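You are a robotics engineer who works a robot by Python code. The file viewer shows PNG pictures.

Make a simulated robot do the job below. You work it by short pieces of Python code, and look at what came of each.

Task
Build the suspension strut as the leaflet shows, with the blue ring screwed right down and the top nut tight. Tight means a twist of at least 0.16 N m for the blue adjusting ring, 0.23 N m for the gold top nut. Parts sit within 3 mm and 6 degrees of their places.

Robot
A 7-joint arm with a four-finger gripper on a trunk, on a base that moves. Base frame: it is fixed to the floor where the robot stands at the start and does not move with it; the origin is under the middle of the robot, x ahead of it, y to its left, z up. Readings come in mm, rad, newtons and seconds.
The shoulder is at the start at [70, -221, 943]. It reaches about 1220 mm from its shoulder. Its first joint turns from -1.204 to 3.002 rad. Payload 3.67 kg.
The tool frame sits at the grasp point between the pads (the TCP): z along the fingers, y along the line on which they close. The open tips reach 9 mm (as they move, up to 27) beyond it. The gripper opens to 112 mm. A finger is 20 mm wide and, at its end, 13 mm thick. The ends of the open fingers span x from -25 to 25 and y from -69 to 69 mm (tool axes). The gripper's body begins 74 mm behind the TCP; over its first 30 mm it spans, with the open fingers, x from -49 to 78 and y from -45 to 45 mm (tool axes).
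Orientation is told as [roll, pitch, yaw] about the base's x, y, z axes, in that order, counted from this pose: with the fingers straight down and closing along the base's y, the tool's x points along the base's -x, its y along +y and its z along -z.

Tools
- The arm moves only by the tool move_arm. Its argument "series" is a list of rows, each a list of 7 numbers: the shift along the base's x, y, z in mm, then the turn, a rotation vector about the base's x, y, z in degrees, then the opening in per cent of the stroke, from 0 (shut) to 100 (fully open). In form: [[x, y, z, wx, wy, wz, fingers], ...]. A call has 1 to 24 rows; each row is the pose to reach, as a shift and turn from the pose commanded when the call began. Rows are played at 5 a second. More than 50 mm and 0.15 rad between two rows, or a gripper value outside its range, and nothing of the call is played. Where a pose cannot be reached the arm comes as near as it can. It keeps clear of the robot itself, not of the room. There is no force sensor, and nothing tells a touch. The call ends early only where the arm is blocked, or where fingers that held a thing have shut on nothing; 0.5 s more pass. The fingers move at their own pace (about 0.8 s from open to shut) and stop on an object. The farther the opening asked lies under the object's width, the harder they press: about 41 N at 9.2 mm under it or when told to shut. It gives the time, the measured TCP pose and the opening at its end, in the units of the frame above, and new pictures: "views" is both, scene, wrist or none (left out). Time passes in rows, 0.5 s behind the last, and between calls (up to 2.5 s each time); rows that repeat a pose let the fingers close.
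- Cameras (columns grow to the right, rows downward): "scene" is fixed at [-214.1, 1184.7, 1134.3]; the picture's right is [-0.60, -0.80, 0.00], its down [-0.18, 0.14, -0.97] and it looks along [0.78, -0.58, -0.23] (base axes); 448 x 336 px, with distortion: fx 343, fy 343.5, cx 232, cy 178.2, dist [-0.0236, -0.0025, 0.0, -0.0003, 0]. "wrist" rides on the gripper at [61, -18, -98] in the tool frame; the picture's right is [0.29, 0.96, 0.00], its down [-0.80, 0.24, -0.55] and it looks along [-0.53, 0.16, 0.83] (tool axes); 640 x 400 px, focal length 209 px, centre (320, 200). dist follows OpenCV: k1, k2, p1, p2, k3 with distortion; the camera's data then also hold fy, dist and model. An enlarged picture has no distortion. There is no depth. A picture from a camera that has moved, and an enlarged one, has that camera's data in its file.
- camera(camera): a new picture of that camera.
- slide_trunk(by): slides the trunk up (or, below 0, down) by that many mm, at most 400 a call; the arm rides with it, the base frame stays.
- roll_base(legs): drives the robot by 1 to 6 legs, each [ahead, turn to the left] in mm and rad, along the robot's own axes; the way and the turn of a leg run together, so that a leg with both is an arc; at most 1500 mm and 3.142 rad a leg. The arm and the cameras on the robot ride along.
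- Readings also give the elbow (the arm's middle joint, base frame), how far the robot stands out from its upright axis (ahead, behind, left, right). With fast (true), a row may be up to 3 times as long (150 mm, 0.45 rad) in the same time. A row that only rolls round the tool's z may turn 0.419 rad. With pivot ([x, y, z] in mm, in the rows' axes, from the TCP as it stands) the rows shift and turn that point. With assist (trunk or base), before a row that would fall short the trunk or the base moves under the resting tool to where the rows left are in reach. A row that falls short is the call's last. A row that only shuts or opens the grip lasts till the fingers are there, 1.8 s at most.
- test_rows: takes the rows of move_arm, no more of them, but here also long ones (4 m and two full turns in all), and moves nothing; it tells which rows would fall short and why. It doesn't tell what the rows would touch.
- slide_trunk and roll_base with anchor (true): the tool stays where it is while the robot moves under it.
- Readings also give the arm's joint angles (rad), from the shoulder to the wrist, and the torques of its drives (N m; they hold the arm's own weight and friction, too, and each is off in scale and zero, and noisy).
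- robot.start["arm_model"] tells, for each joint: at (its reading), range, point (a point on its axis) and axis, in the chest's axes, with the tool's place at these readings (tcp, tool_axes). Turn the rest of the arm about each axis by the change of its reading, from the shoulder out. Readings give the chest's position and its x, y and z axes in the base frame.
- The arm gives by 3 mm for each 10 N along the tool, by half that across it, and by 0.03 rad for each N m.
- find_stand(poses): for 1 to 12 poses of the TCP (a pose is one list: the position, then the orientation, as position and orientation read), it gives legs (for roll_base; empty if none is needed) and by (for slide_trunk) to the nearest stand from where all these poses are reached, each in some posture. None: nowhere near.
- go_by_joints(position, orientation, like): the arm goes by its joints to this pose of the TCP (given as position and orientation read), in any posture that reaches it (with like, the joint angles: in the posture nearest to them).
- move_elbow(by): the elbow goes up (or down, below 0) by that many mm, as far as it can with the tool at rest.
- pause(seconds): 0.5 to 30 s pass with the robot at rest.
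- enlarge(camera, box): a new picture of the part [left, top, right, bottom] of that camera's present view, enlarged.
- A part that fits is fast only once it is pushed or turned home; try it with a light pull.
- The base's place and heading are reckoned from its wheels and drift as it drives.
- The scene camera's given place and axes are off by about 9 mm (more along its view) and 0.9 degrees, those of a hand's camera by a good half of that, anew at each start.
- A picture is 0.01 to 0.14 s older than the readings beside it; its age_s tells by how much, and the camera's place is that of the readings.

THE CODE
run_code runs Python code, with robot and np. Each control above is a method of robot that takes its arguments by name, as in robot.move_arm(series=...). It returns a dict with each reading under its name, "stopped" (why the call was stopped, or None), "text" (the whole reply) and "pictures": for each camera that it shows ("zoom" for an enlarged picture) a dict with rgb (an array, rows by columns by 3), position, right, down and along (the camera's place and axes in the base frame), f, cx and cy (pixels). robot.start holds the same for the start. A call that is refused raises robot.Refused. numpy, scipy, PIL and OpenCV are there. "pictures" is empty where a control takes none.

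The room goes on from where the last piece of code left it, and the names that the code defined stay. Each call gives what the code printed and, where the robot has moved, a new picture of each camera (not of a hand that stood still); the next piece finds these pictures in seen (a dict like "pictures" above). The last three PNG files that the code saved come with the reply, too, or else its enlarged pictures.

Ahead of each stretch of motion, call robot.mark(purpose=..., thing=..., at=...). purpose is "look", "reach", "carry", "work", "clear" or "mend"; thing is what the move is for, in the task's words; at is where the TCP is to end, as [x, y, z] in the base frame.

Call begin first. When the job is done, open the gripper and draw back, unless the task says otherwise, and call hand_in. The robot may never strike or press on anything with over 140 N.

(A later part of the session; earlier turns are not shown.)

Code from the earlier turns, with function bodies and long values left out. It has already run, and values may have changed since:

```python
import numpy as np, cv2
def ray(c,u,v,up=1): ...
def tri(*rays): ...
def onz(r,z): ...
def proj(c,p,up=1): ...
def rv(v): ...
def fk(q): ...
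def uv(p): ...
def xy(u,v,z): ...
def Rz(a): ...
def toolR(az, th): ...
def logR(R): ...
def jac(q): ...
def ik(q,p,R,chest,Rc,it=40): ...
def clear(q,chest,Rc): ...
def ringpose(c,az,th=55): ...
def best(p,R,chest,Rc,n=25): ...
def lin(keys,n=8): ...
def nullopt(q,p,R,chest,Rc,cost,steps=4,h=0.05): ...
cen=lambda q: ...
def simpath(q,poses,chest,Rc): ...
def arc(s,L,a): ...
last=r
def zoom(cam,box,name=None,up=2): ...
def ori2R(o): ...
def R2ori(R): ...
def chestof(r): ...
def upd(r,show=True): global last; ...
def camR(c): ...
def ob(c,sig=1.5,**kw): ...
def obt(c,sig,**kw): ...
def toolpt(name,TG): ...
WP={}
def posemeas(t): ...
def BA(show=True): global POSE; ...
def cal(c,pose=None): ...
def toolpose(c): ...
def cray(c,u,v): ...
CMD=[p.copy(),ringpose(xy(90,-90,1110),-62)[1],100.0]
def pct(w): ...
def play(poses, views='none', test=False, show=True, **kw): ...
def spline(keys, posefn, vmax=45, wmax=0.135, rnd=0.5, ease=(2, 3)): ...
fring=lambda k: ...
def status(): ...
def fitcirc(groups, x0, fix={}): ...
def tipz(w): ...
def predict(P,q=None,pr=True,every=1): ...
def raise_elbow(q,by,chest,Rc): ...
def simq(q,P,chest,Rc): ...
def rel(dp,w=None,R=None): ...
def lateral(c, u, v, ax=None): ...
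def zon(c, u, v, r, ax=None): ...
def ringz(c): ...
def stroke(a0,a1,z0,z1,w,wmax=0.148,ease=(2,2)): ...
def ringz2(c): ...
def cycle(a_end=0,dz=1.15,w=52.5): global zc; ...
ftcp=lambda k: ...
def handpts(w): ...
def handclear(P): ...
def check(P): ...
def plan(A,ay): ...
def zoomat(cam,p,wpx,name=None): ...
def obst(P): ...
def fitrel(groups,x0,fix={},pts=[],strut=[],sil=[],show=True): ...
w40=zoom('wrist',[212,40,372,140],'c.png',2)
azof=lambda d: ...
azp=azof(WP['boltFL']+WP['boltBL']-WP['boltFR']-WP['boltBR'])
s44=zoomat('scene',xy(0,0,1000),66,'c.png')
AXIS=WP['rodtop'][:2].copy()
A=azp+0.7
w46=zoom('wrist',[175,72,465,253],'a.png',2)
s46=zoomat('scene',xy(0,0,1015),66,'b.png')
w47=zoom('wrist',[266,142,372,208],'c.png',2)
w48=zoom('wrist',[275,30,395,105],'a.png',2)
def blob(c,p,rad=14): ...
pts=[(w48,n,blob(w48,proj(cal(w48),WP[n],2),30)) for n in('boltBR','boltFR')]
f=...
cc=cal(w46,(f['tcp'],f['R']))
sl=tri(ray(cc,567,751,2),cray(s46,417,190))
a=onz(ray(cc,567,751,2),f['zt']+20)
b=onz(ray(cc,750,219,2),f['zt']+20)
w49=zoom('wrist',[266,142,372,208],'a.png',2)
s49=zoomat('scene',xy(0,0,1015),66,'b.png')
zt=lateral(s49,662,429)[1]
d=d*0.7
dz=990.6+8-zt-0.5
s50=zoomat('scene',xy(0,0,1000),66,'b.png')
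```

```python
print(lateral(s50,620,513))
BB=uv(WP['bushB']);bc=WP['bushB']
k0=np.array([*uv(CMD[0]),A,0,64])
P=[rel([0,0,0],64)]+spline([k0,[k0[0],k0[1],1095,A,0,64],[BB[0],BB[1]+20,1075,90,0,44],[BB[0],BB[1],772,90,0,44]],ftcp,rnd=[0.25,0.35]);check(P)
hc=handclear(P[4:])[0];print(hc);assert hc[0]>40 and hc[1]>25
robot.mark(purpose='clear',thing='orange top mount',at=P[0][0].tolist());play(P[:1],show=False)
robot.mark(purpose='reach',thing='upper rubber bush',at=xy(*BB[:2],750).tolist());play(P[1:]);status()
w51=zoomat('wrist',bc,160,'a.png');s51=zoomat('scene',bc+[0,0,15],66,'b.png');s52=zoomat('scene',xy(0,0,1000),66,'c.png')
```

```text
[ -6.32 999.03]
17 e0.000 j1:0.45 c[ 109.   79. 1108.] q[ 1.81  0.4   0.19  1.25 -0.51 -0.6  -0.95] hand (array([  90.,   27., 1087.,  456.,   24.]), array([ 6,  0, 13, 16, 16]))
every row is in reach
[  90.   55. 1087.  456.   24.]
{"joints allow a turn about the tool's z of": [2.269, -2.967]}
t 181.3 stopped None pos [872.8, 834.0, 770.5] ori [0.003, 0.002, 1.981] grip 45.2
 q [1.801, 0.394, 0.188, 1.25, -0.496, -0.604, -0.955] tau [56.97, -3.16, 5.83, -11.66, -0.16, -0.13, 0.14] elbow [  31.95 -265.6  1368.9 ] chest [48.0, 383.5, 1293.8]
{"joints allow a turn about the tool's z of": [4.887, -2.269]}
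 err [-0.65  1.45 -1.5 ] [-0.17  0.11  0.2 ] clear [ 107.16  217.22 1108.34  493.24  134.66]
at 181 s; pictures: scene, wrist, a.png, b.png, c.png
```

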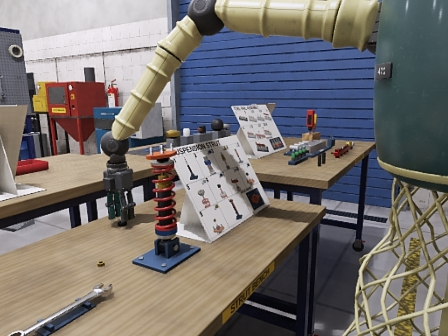

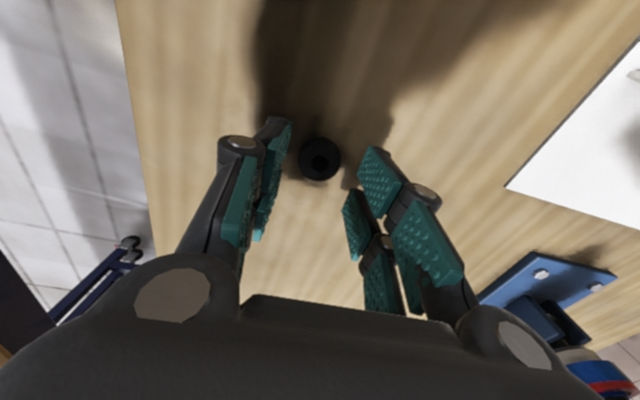

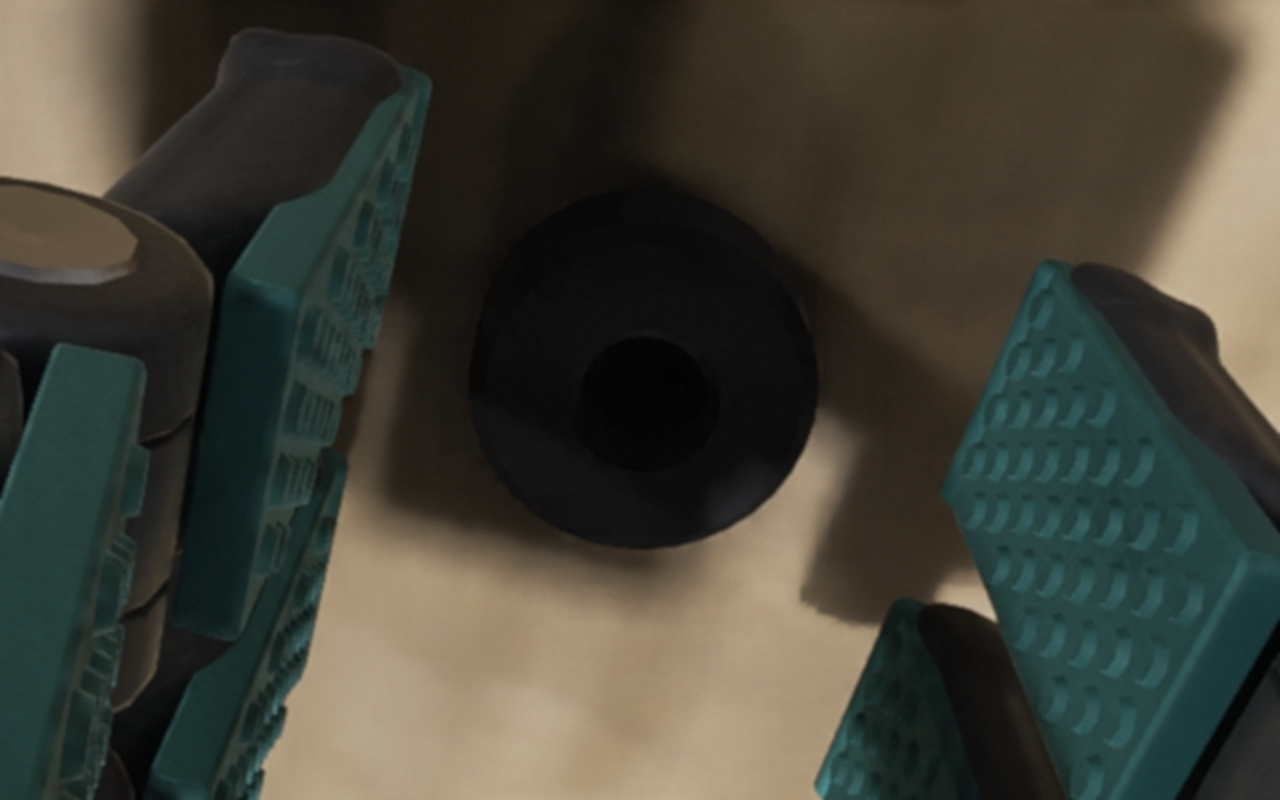

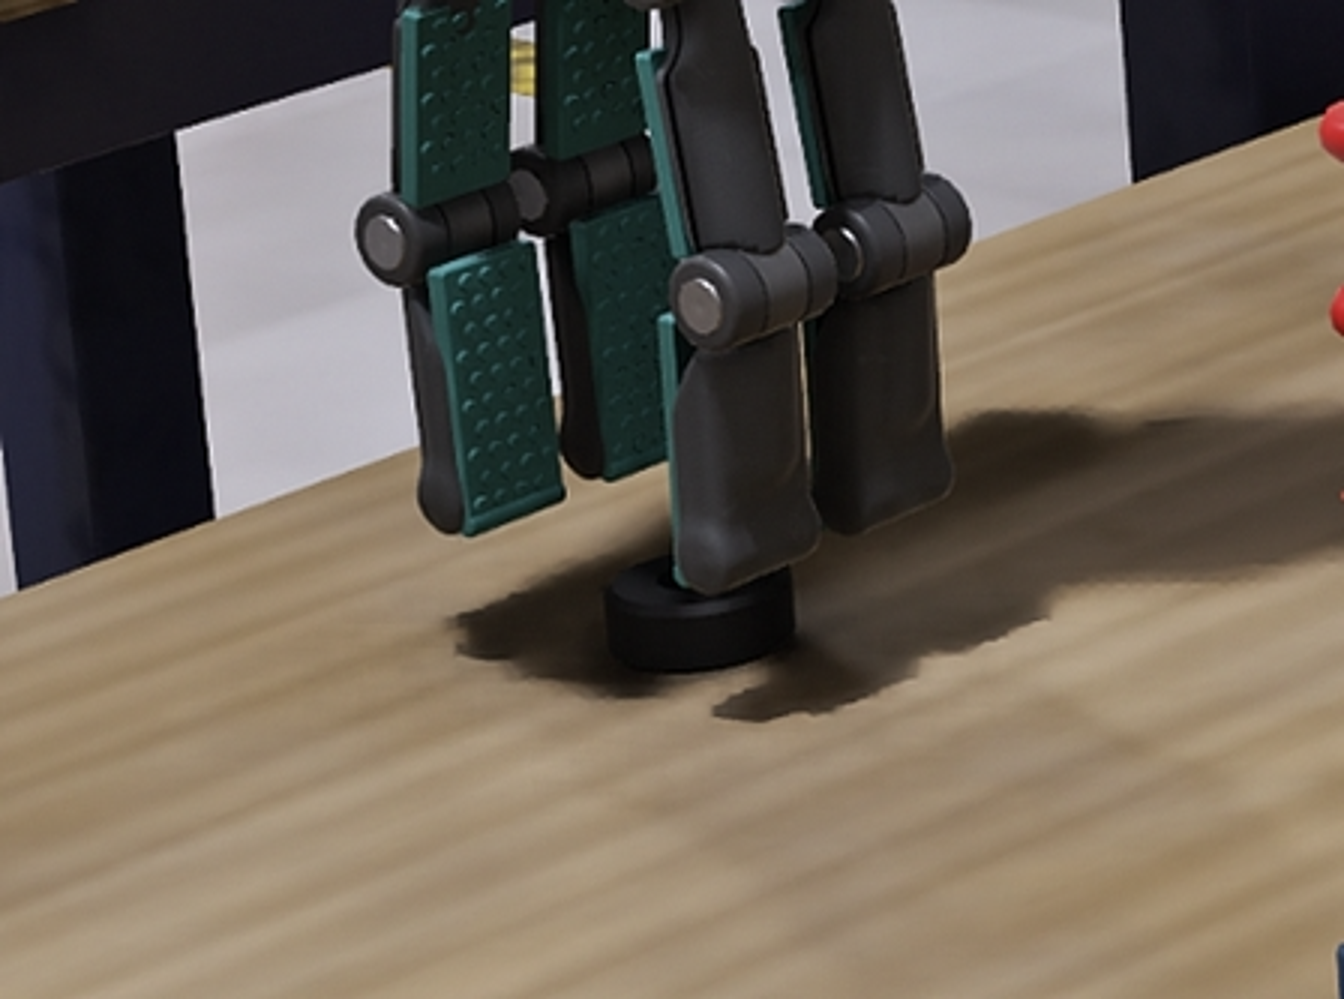

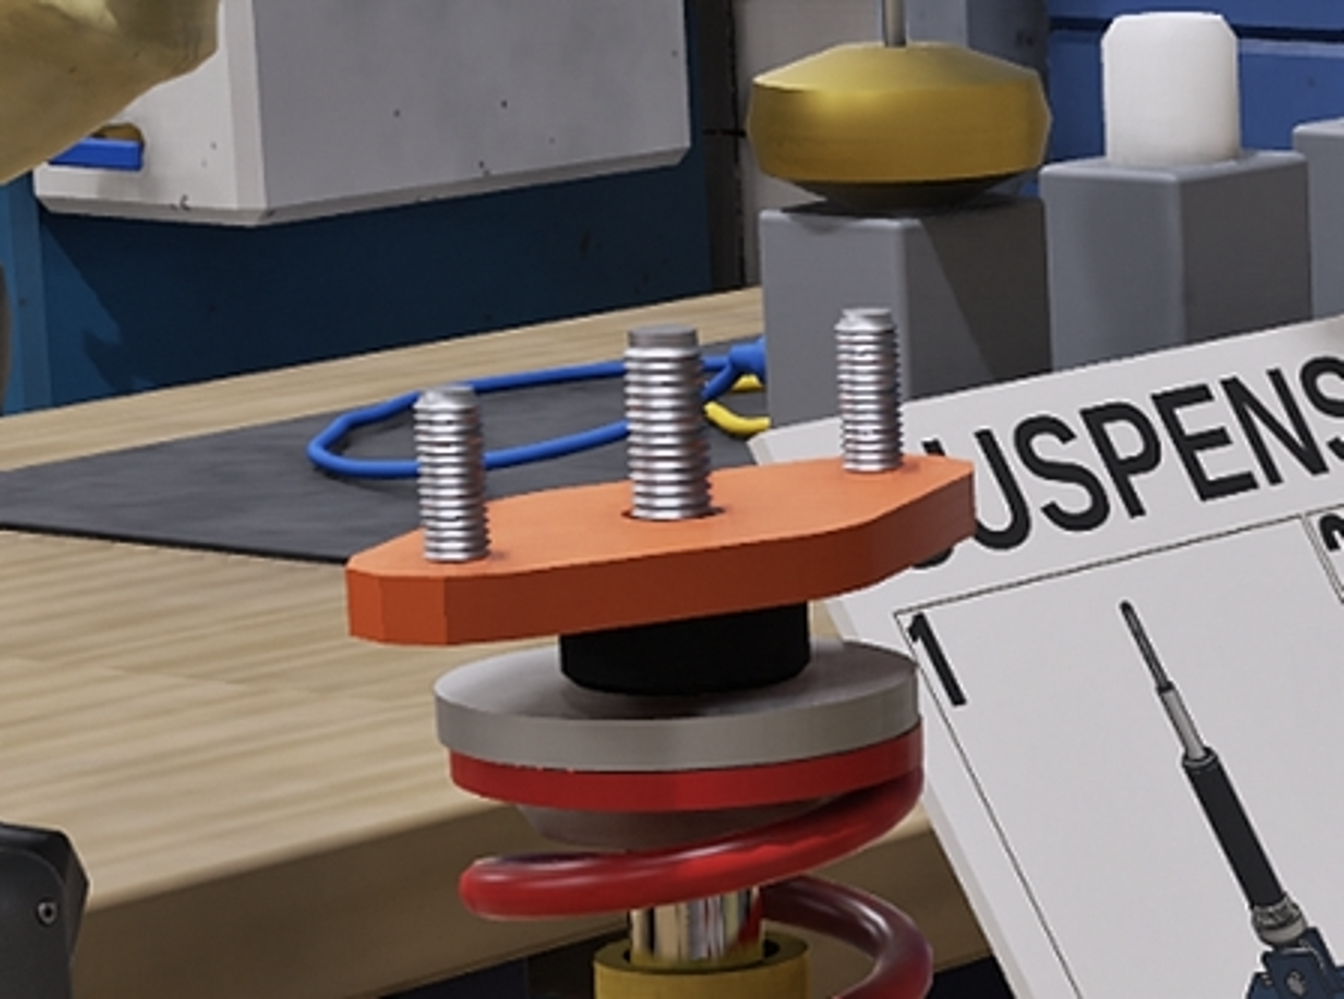

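```python
f=fitrel([(w51,[(640,550),(470,390),(819,385),(523,507),(765,507)],'zt','r'),(w51,[(642,187)],'zb','r'),(s51,[(700,671)],'zb','r')],dict(x=873,y=832,zt=730.5,zb=721,r=15),fix=dict(zt=730.3),sil=[(s51,(605,620),-1,'r'),(s51,(795,605),1,'r')])
tip=f['tcp']+f['R']@[0,0,27];d=np.array([f['x'],f['y']])-tip[:2];dz=f['zb']+2.6-tip[2];print(d,dz)
assert np.abs(d).max()<3 and -24<dz<-18.5
play([rel([*d*.6,dz*.5],40),rel([*d,dz*.9],37),rel([*d,dz],34),rel([*d,dz],23)]);status()
assert 25<last['grip_width']<30.5
k0=np.array([*uv(CMD[0]),90,0,23]);T=uv([569.7,820.95,0])
P=spline([k0,[k0[0],k0[1]+20,1095,90,0,23],[*T[:2],1088,90,0,23],[*T[:2],1056.5,90,0,23]],ftcp,rnd=[0.35,0.3],vmax=44,ease=(2,5));check(P)
robot.mark(purpose='carry',thing='upper rubber bush',at=[569.7,820.9,1028.6]);play(P);status()
w53=zoom('wrist',[240,110,400,210],'a.png',2);s53=zoomat('scene',xy(0,0,1010),66,'b.png');w54=zoom('wrist',[275,30,395,105],'c.png',2)
```

```text
{'x': 873.07, 'y': 832.37, 'zb': 720.81, 'r': 15.07} sd [0.54 0.21 0.32 0.07] pose [ 0.12 -0.03 -0.03  0.   -0.01  0.  ] rms 0.41 tcp-cmd [-0.67  0.43 -2.32]
[ 0.34 -0.55] -19.274625440879504
t 182.6 stopped None pos [874.4, 832.3, 752.1] ori [-0.003, -0.004, 1.981] grip 27.7
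 q [1.77, 0.394, 0.195, 1.229, -0.494, -0.586, -0.96] tau [56.11, -2.99, 6.07, -10.47, -0.14, -0.22, 0.18] elbow [  33.13 -267.41 1355.3 ] chest [48.0, 383.6, 1293.8]
{"joints allow a turn about the tool's z of": [4.887, -2.269]}
 err [ 0.61  0.3  -0.63] [ 0.28 -0.07  0.2 ] clear [  98.02  213.   1109.08  489.81  116.95]
17 e0.000 j1:0.45 c[ 110.  117. 1107.] q[ 2.48  0.11  0.19  2.03 -0.43 -0.51 -0.56] hand (array([  97.,   10., 1087.,  456.,   26.]), array([10, 16,  2,  0,  0]))
every row is in reach
t 186.5 stopped None pos [570.7, 820.0, 1056.3] ori [-0.003, -0.002, 1.981] grip 27.7
 q [2.478, 0.119, 0.192, 2.026, -0.442, -0.511, -0.559] tau [41.26, 0.05, 4.96, -10.85, -0.01, -0.12, 0.08] elbow [-151.12 -213.87 1677.  ] chest [46.7, 383.0, 1294.6]
{"joints allow a turn about the tool's z of": [2.094, -2.967]}
 err [ 1.   -0.95 -0.2 ] [ 0.17 -0.11  0.2 ] clear [ 211.57  117.32 1233.91  523.9   422.32]
at 186 s; pictures: scene, wrist, a.png, b.png, c.png
```

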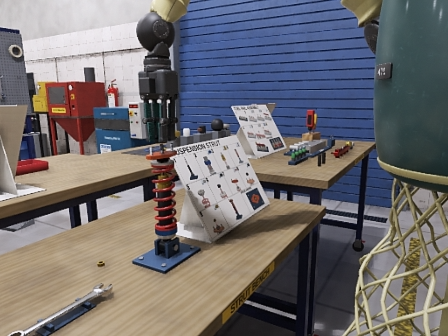

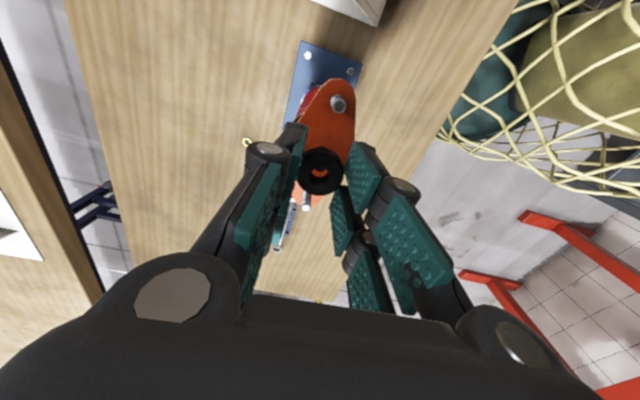

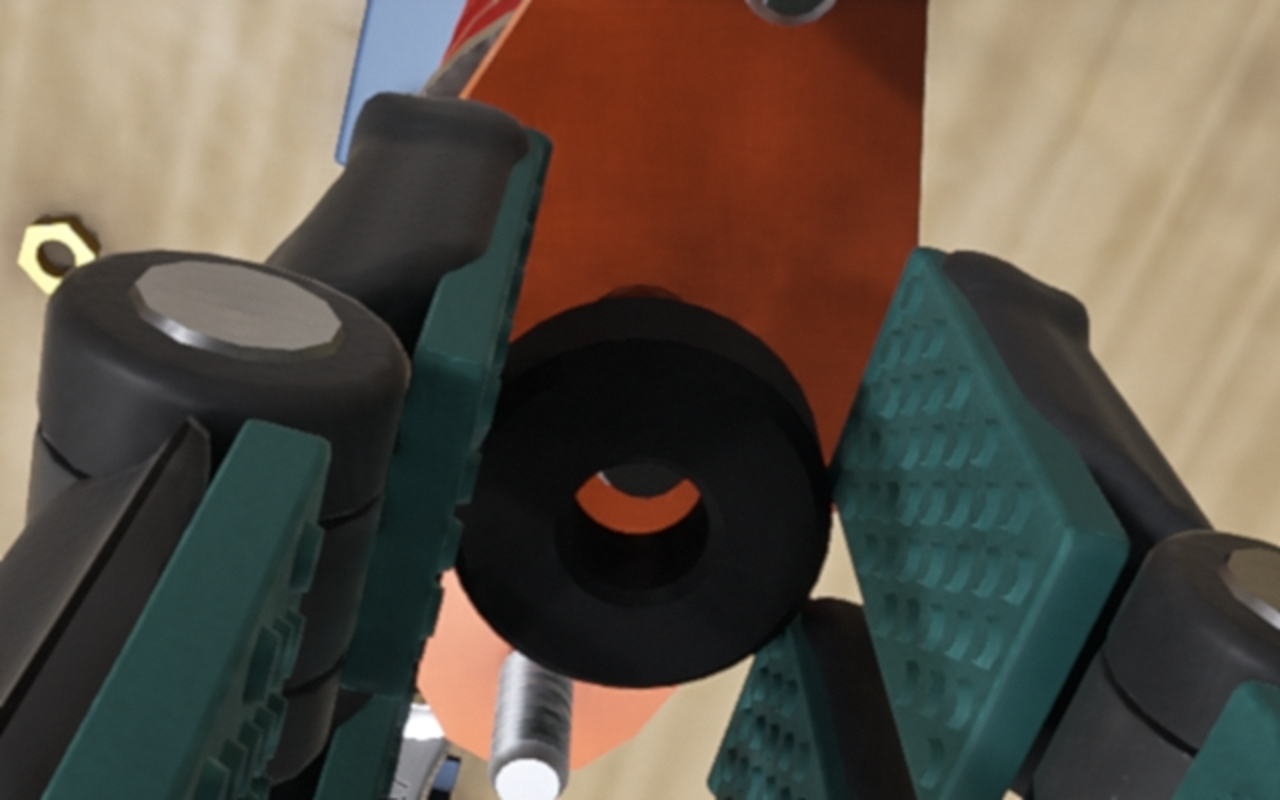

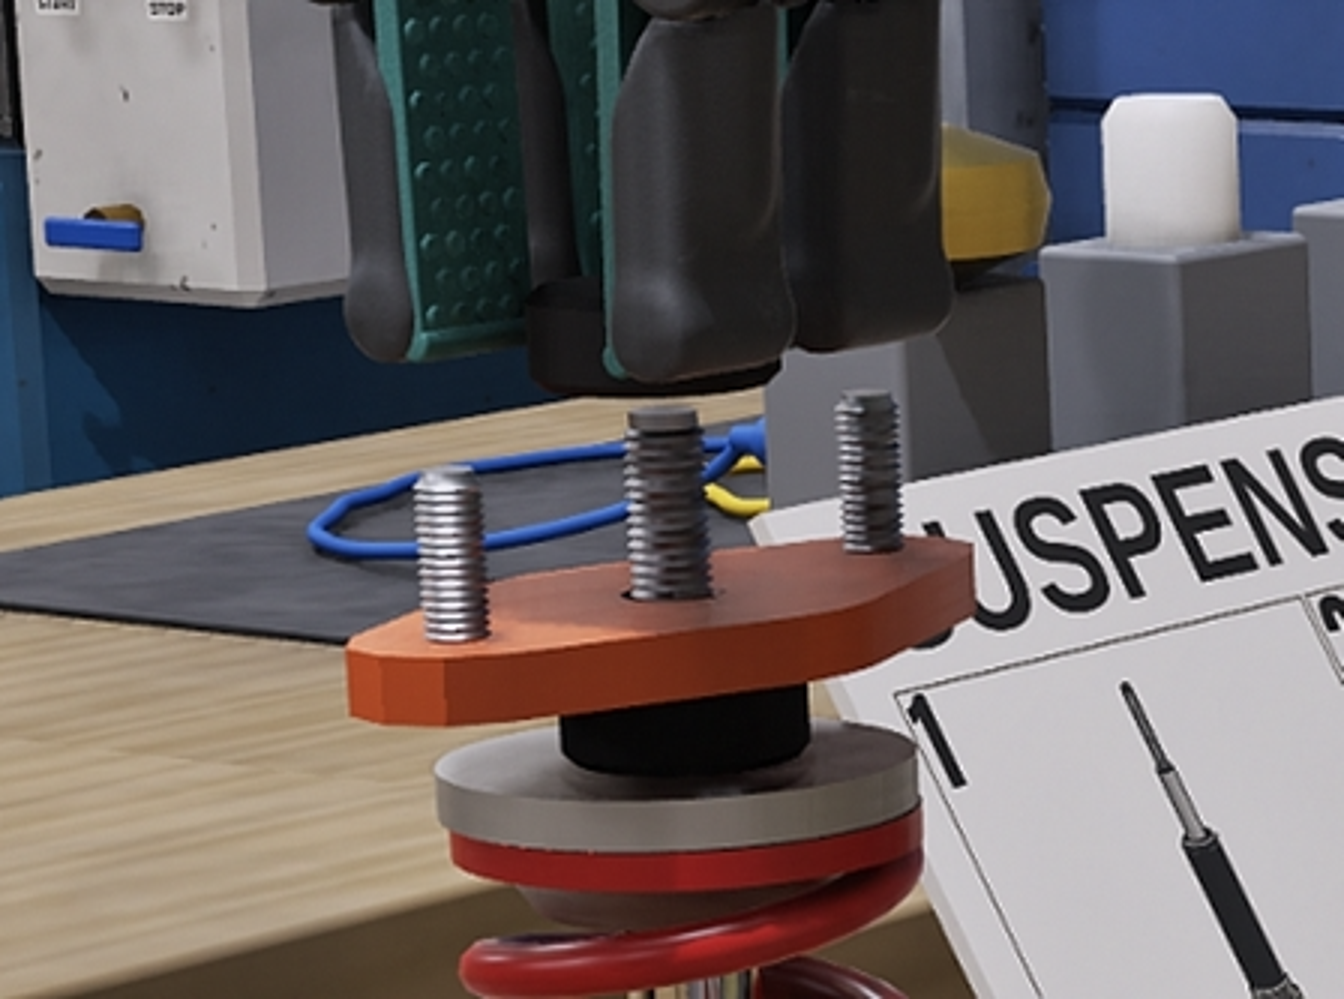

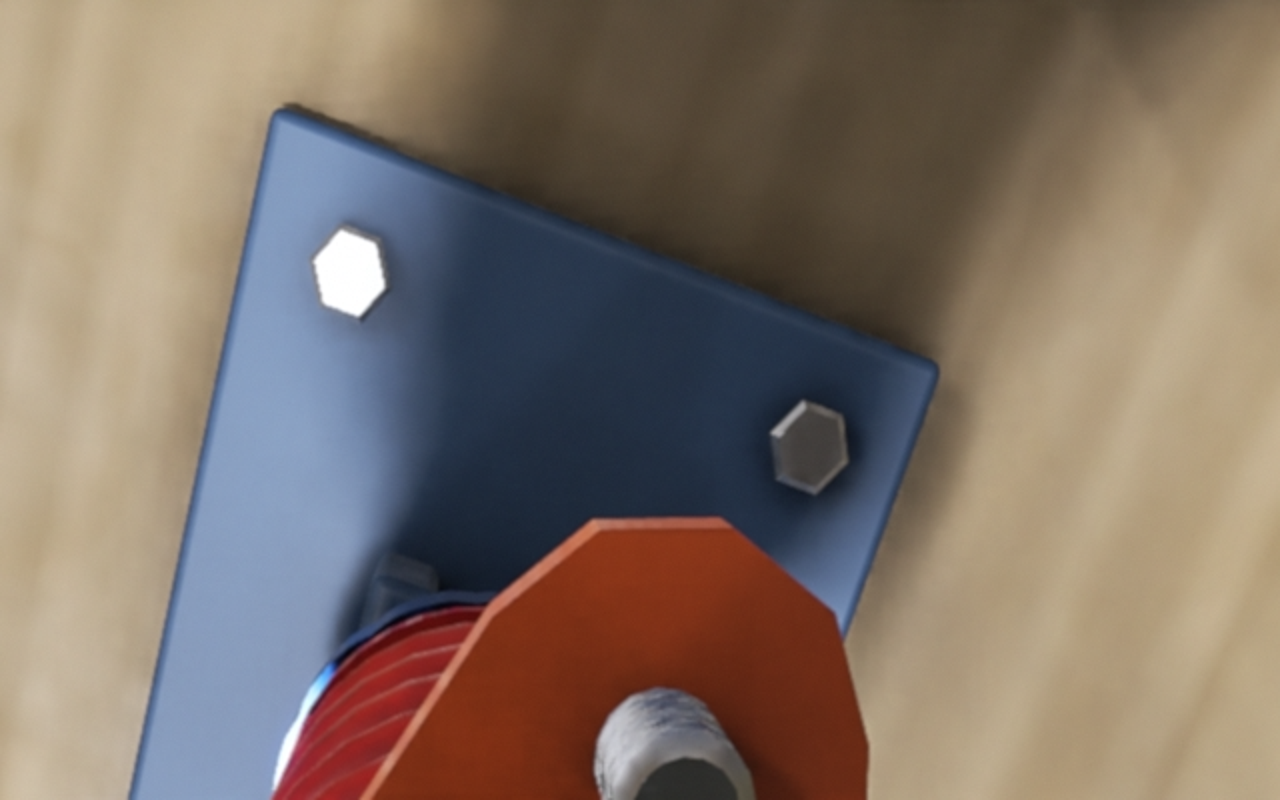

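```python
pts=[(w54,n,blob(w54,proj(cal(w54),WP[n],2),30)) for n in('boltBR','boltFR')]
f=fitrel([(w53,[(640,688),(457,555),(831,520),(505,641),(790,625),(645,337)],'zt','r'),(w53,[(645,296)],'zb','r'),(s53,[(655,397)],'zb','r'),(w53,[(640,535),(590,517),(688,513)],'zb','ri')],dict(x=570,y=822,zt=1036,zb=1026,r=15,ri=5.5),pts=pts,strut=[(w53,[(598,472),(615,490),(643,498),(686,479)],1021.0,4.0)],sil=[(s53,(528,360),-1,'r'),(s53,(781,365),1,'r')])
d=AXIS-[f['x'],f['y']];print(d,f['R'].T@(np.array([f['x'],f['y'],f['zb']])-f['tcp']))
assert np.abs(d).max()<2.5
d*=0.7;dz=1017.0-f['zb']
play([rel([*d,z]) for z in (-1.5,dz*.6,dz)]);status()
w55=zoom('wrist',[260,130,380,205],'a.png',2);s55=zoomat('scene',xy(0,0,1010),66,'b.png')
```

```text
{'x': 569.98, 'y': 821.35, 'zt': 1033.51, 'zb': 1024.69, 'r': 14.95, 'ri': 5.46} sd [0.15 0.11 0.34 0.17 0.07 0.14] pose [ 0.79  0.41 -1.23  0.52  1.25 -0.16] rms 1.15 tcp-cmd [ 0.6   0.19 -1.4 ]
[-0.31 -0.39] [-0.24  0.26 30.41]
t 187.3 stopped None pos [570.1, 821.2, 1047.4] ori [-0.003, -0.004, 1.981] grip 27.7
 q [2.468, 0.117, 0.188, 2.028, -0.445, -0.497, -0.559] tau [42.86, -0.39, 4.8, -10.72, -0.1, -0.23, 0.05] elbow [-149.64 -215.49 1673.7 ] chest [47.1, 383.2, 1294.5]
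{"joints allow a turn about the tool's z of": [2.094, -2.967]}
 err [ 0.62  0.52 -1.41] [ 0.28 -0.07  0.2 ] clear [ 205.21  110.12 1233.06  523.62  415.12]
at 187 s; pictures: scene, wrist, a.png, b.png
```

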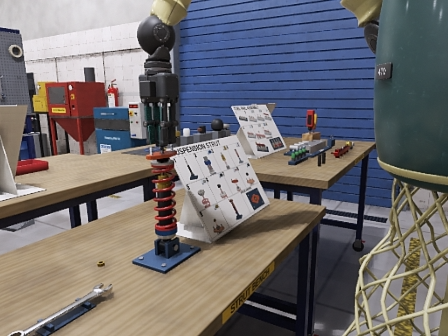

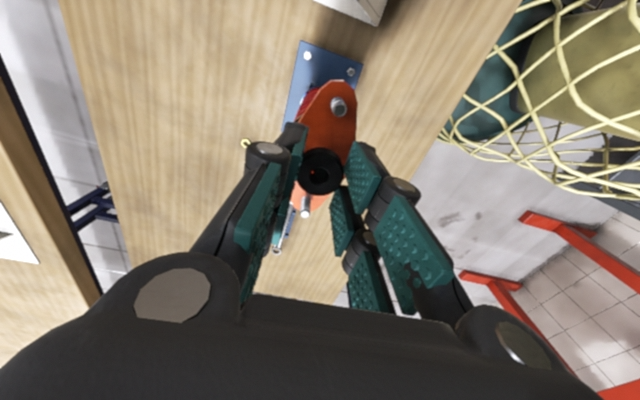

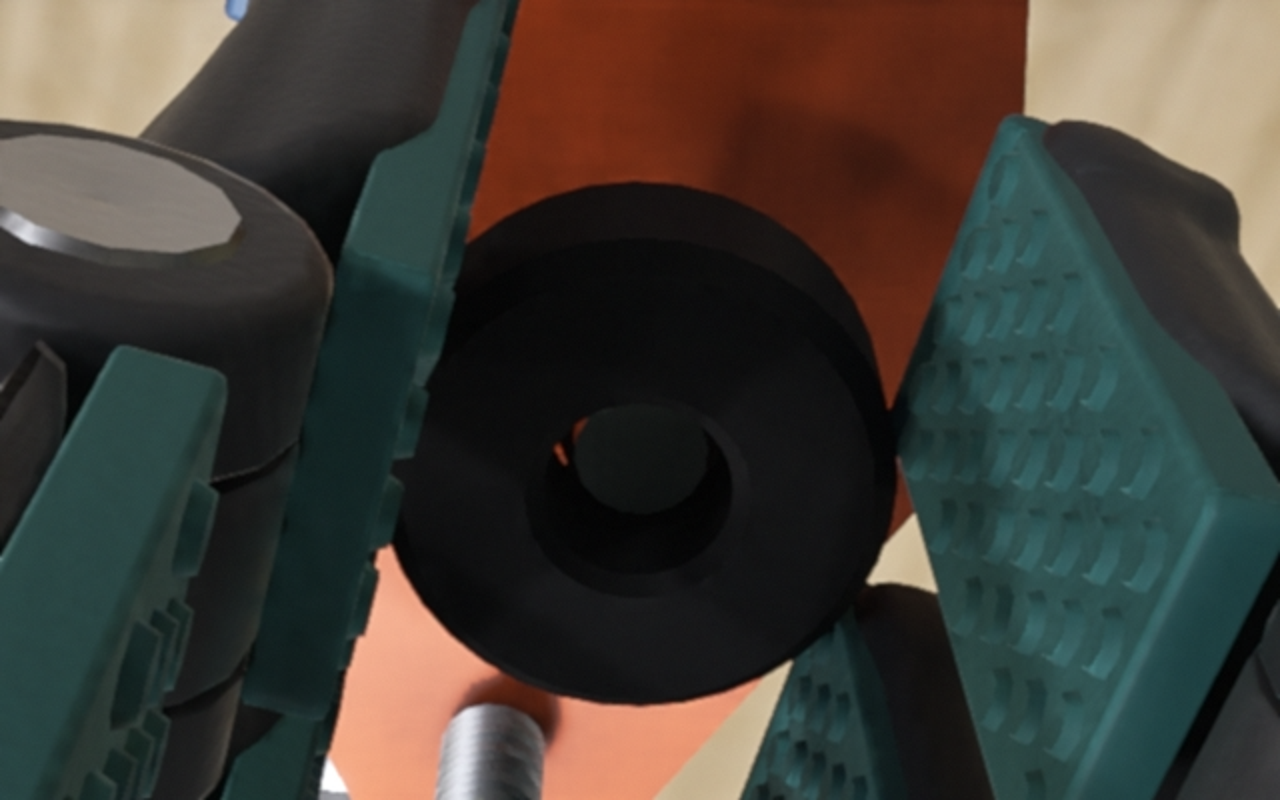

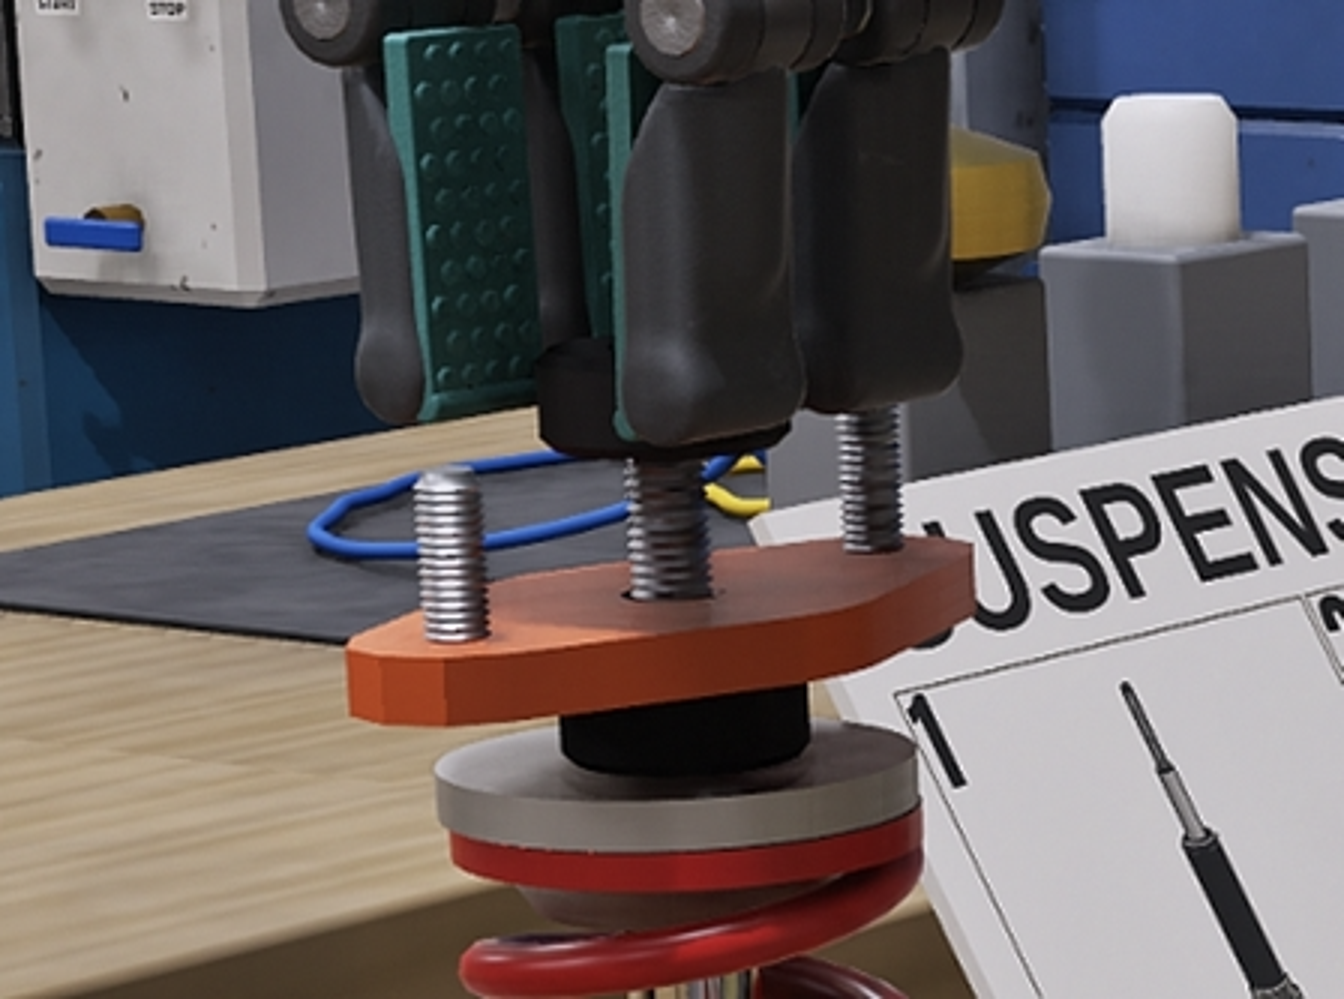

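```python
zb=zon(s55,665,459,14.5);dz=999.0-zb-0.6;print(zb,dz)
play([rel([-.2,-.2,dz*t]) for t in (.4,.8,1)]);status()
s56=zoomat('scene',xy(0,0,1010),66,'b.png');w56=zoom('wrist',[175,72,465,253],'a.png',2)
nc=WP['nut'];s57=zoomat('scene',nc,40,'c.png')
```

```text
1017.28 -18.879999999999974
t 188.2 stopped None pos [568.3, 820.5, 1030.4] ori [-0.003, -0.002, 1.981] grip 27.7
 q [2.438, 0.106, 0.182, 2.026, -0.449, -0.468, -0.553] tau [41.85, -0.38, 4.72, -10.12, -0.14, -0.23, 0.1] elbow [-143.45 -203.89 1664.8 ] chest [47.0, 383.2, 1294.6]
{"joints allow a turn about the tool's z of": [2.269, -2.967]}
 err [-0.98  0.02  0.47] [ 0.17 -0.11  0.2 ] clear [ 192.18   92.07 1229.44  523.77  397.07]
at 188 s; pictures: scene, wrist, b.png, a.png, c.png
```

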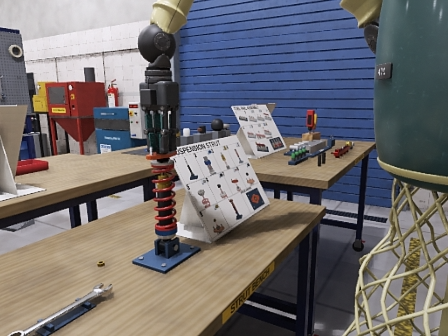

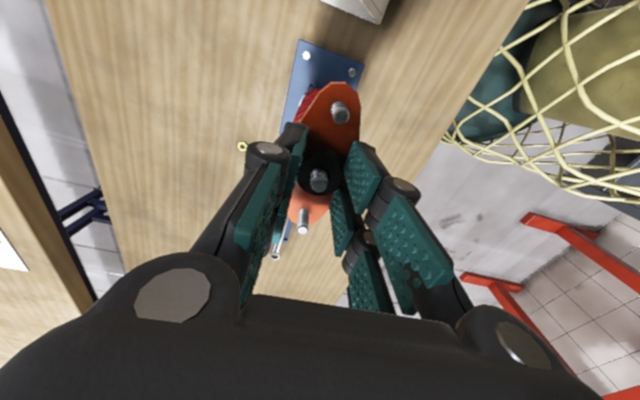

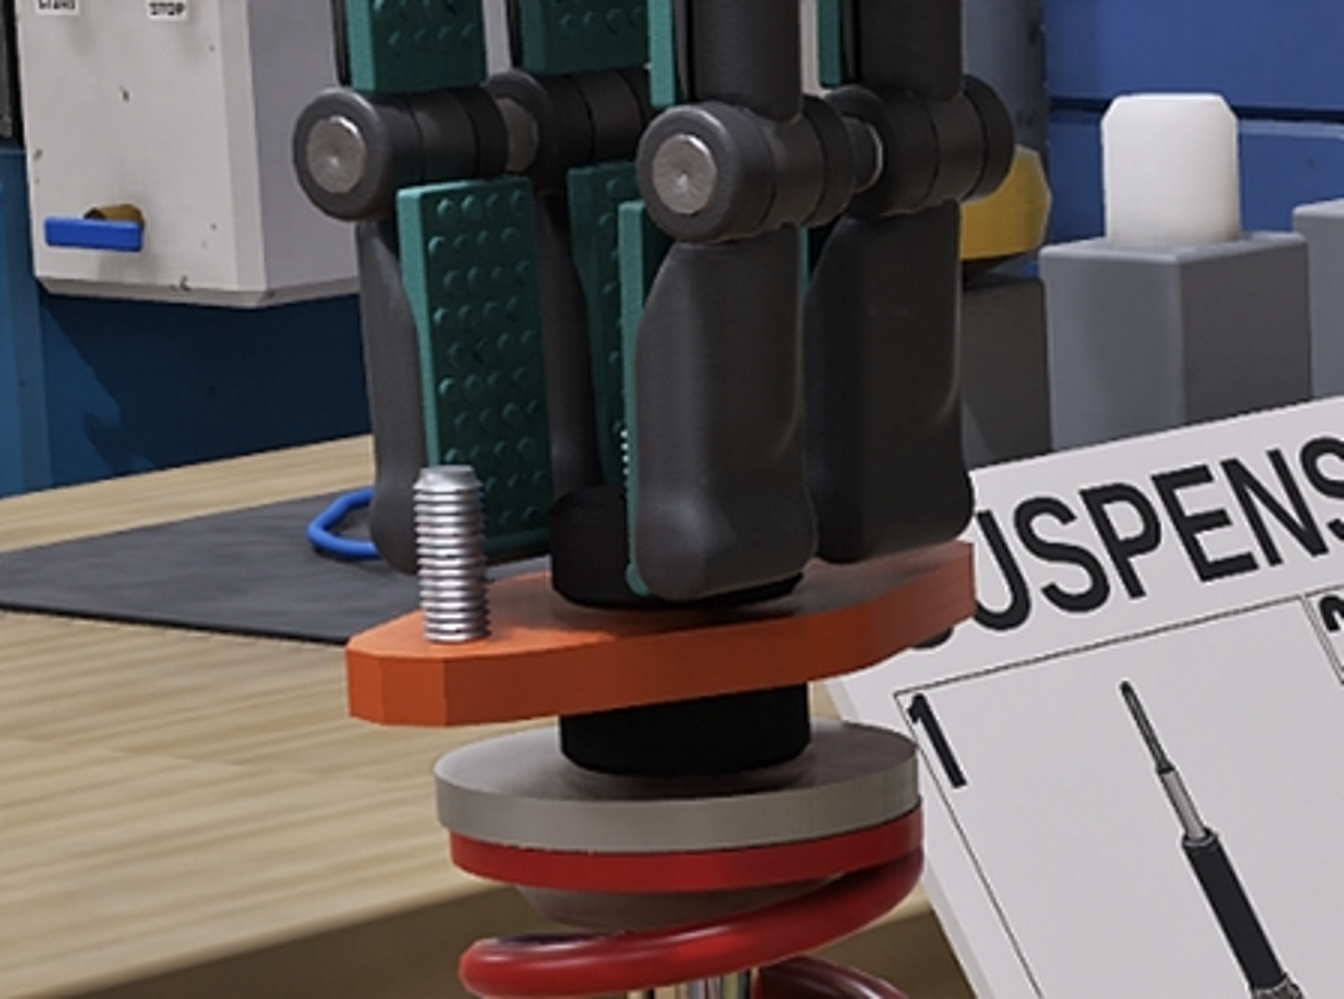

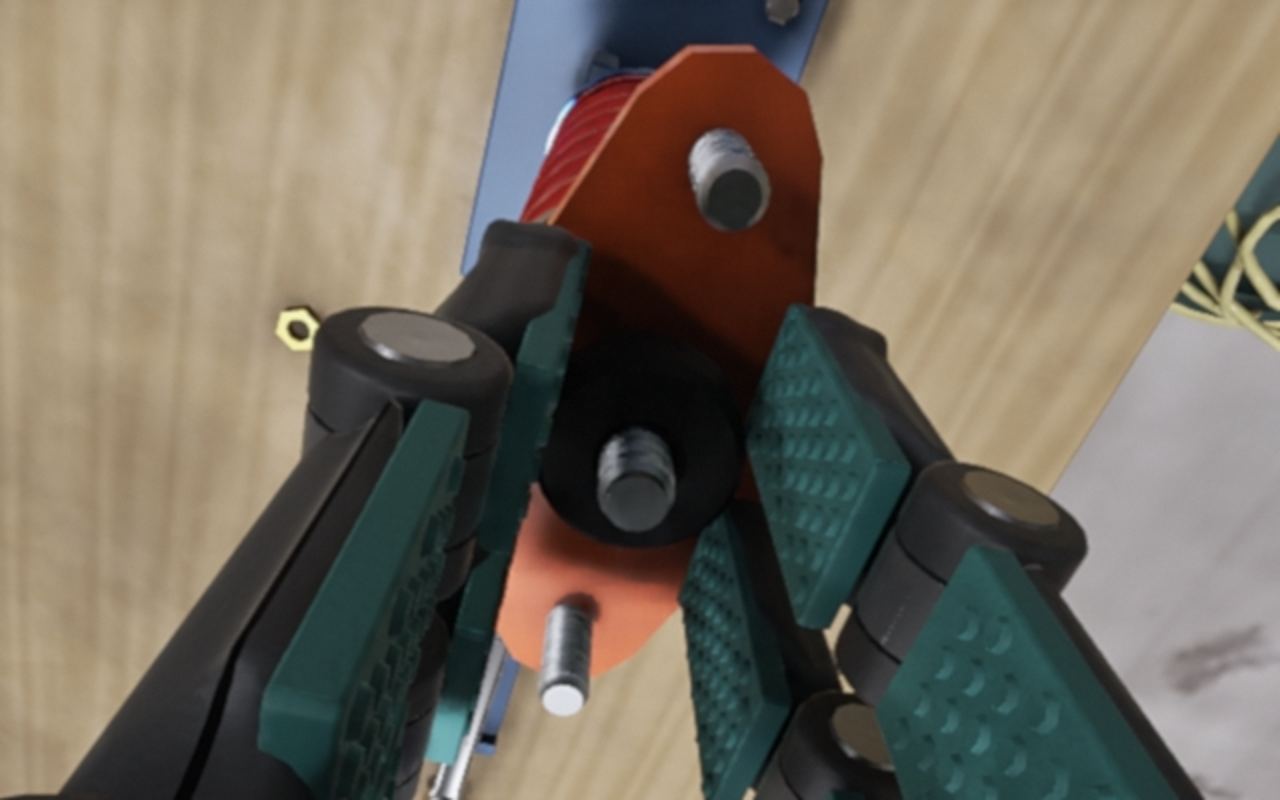

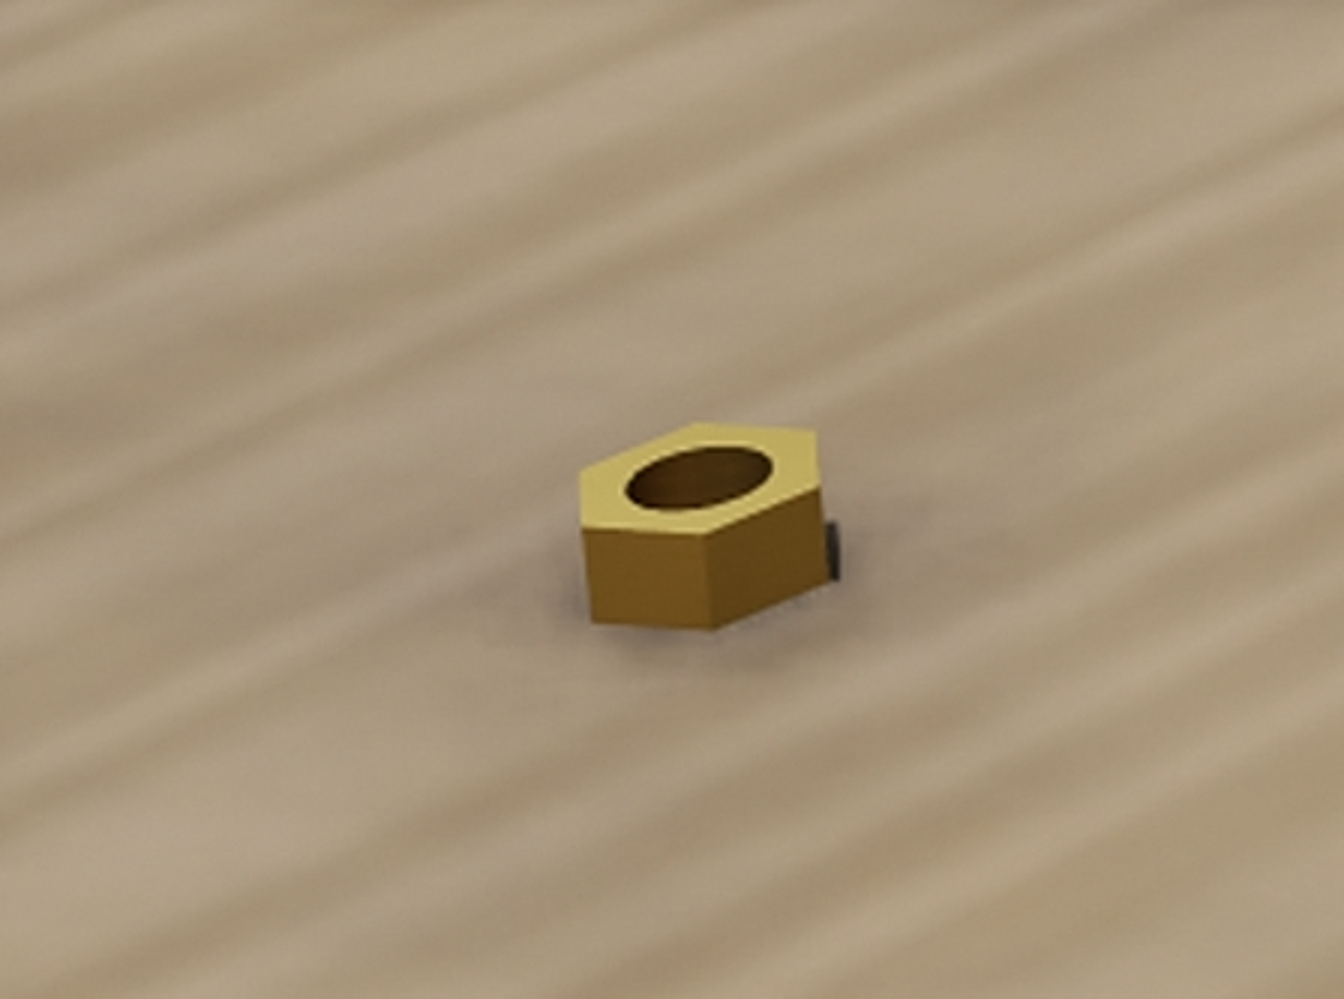

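```python
print(zon(s56,640,611,14.5))
cs=[onz(cray(s57,*p),nc[2]) for p in[(581,470),(699,421),(816,431),(820,487),(703,534),(582,526)]];c0=np.mean(cs,0)
print(c0,nc,[(round(azof(c-c0)%60,1),round(np.linalg.norm(c-c0),1)) for c in cs],lateral(s57,712,630,cs[4]))
cs=[onz(cray(w40,*p),nc[2]) for p in[(97,246),(140,271),(147,327),(107,352),(63,321),(57,268)]];c0=np.mean(cs,0)
print(c0,[(round(azof(c-c0)%60,1),round(np.linalg.norm(c-c0),1)) for c in cs])
a=onz(cray(w56,564,700),1019);b=onz(cray(w56,735,197),1019);print('studs',azof(a-b),(a+b)/2,onz(cray(w56,635,502),1021))
for seq in ([60,120,150],[60,120,170],[60,120,180,200],[-60,-120,-150],[-60,-120,-179,-200],[60,120,150,90,30,-30,-90,-150],[60,120,150,90,30,-30,-90,-150,-180,-210],[60,120,180,120,60,0,-60,-120,-180]):
    print(seq[-1],max(seq),robot.test_rows(series=[[0,0,12,0,0,a,20] for a in seq])['text'])
chest,Rc=chestof(last);q=np.array(last['joint angles'])
for a0,a1 in((90,240),(240,-60),(-60,-120),(-120,240),(240,270),(270,-90)):
    q,s=simq(q,[(xy(0,0,1042),toolR(a,0),20) for a in np.linspace(a0,a1,30)],chest,Rc);print(a0,a1,s)
```

```text
999.07
[632.46 976.62 728.08] [632.43 976.73 728.08] [(np.float64(20.9), np.float64(9.8)), (np.float64(20.3), np.float64(10.1)), (np.float64(20.5), np.float64(9.8)), (np.float64(19.7), np.float64(9.9)), (np.float64(20.8), np.float64(9.8)), (np.float64(20.6), np.float64(9.9))] [ -0.08 720.09]
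[631.9  976.39 728.08] [(np.float64(19.3), np.float64(9.7)), (np.float64(25.3), np.float64(10.7)), (np.float64(24.3), np.float64(10.1)), (np.float64(19.2), np.float64(10.4)), (np.float64(21.8), np.float64(10.5)), (np.float64(23.3), np.float64(9.9))]
studs 89.80560924458575 [ 569.18  819.92 1019.  ] [ 568.82  820.42 1021.  ]
150 150 every row is in reach
170 170 every row is in reach
200 200 would fall short: row 4 (row 4: joint 7 at its end (1 is at the shoulder); short by 0.0 mm and 0.349 rad; another posture of the arm reaches the last pose; with assist the robot looks for a place from which the rows are in reach)
-150 -60 every row is in reach
-200 -60 every row is in reach
-150 150 every row is in reach
-210 150 every row is in reach
-180 180 every row is in reach
90 240 e0.000 j7:0.38 c[ 200.  103. 1231.] q[ 2.27  0.54  0.58  2.02 -1.17 -0.86 -2.62]
240 -60 e0.000 j2:0.09 c[ 200.  103. 1231.] q[ 2.47 -0.31 -0.11  2.02  0.64 -0.54  1.12]
-60 -120 e0.000 j2:0.00 c[ 200.  103. 1231.] q[ 2.45 -0.4  -0.19  2.02  0.81 -0.61  2.03]
-120 240 e0.000 j2:0.00 c[ 200.  103. 1231.] q[ 2.22  0.61  0.67  2.02 -1.24 -0.94 -2.58]
240 270 e0.048 j7:0.00 c[ 191.  103. 1231.] q[ 1.72  0.88  1.32  2.03 -1.55 -1.42 -3.  ]
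270 -90 e0.064 j6:0.00 c[  66.   84. 1199.] q[ 0.85  0.69  2.4   1.93 -2.   -2.01  3.  ]
at 188 s; pictures: scene, wrist
```

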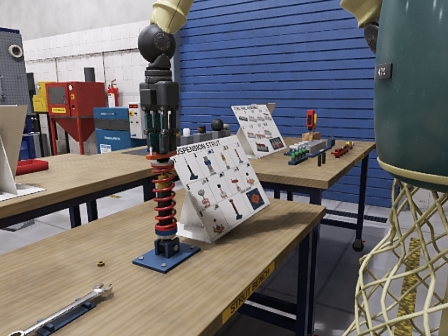

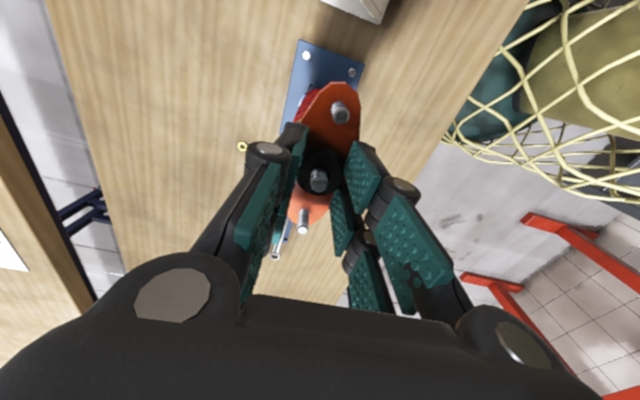

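```python
NU=uv(nc);AN=170.5
k0=np.array([*uv(CMD[0]),90,0,40])
P=[rel([0,0,0],40)]+spline([k0,[k0[0],k0[1],1095,93,0,40],[NU[0]+5,NU[1]+5,1075,125,0,32],[NU[0],NU[1],768,AN,0,30]],ftcp,rnd=[0.25,0.3]);check(P)
hc=handclear(P[5:])[0];print(hc,[uv(p).round() for p,R,g in P][:9]);assert hc[0]>40 and hc[1]>50
robot.mark(purpose='clear',thing='upper rubber bush',at=P[0][0].tolist());play(P[:1],show=False)
robot.mark(purpose='reach',thing='gold top nut',at=xy(*NU[:2],748.3).tolist());play(P[1:]);status()
w58=zoomat('wrist',nc,120,'a.png');s58=zoomat('scene',nc+[0,0,15],66,'b.png');s59=zoomat('scene',xy(0,0,1000),66,'c.png')
```

```text
15 e0.000 j1:0.45 c[ 147.   66. 1031.] q[ 1.77  0.2   0.46  1.38 -0.92 -0.63 -1.71] hand (array([ 119.,   15., 1005.,  639.,   20.]), array([ 0,  0, 14,  0, 14]))
every row is in reach
[ 193.   95. 1005.  715.   20.] [array([  -0.,   -0., 1030.]), array([  -0.,   -0., 1051.]), array([   6.,    6., 1089.]), array([  35.,   34., 1089.]), array([  63.,   63., 1085.]), array([  92.,   91., 1080.]), array([ 112.,  111., 1061.]), array([ 121.,  120., 1026.]), array([123., 122., 984.])]
{"joints allow a turn about the tool's z of": [2.269, -2.967]}
t 192.3 stopped None pos [631.6, 977.5, 769.0] ori [0.004, 0.0, -2.901] grip 30.9
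 q [1.775, 0.197, 0.457, 1.386, -0.923, -0.63, -1.707] tau [57.54, 0.0, 10.83, -8.6, -0.05, -0.13, 0.14] elbow [   3.  -157.1 1366.7] chest [47.0, 383.2, 1294.5]
{"joints allow a turn about the tool's z of": [4.712, -1.396]}
 err [-0.83  0.77  1.  ] [-0.22 -0.05 -0.02] clear [ 147.24   65.59 1031.92  523.04  134.48]
at 192 s; pictures: scene, wrist, a.png, b.png, c.png
```

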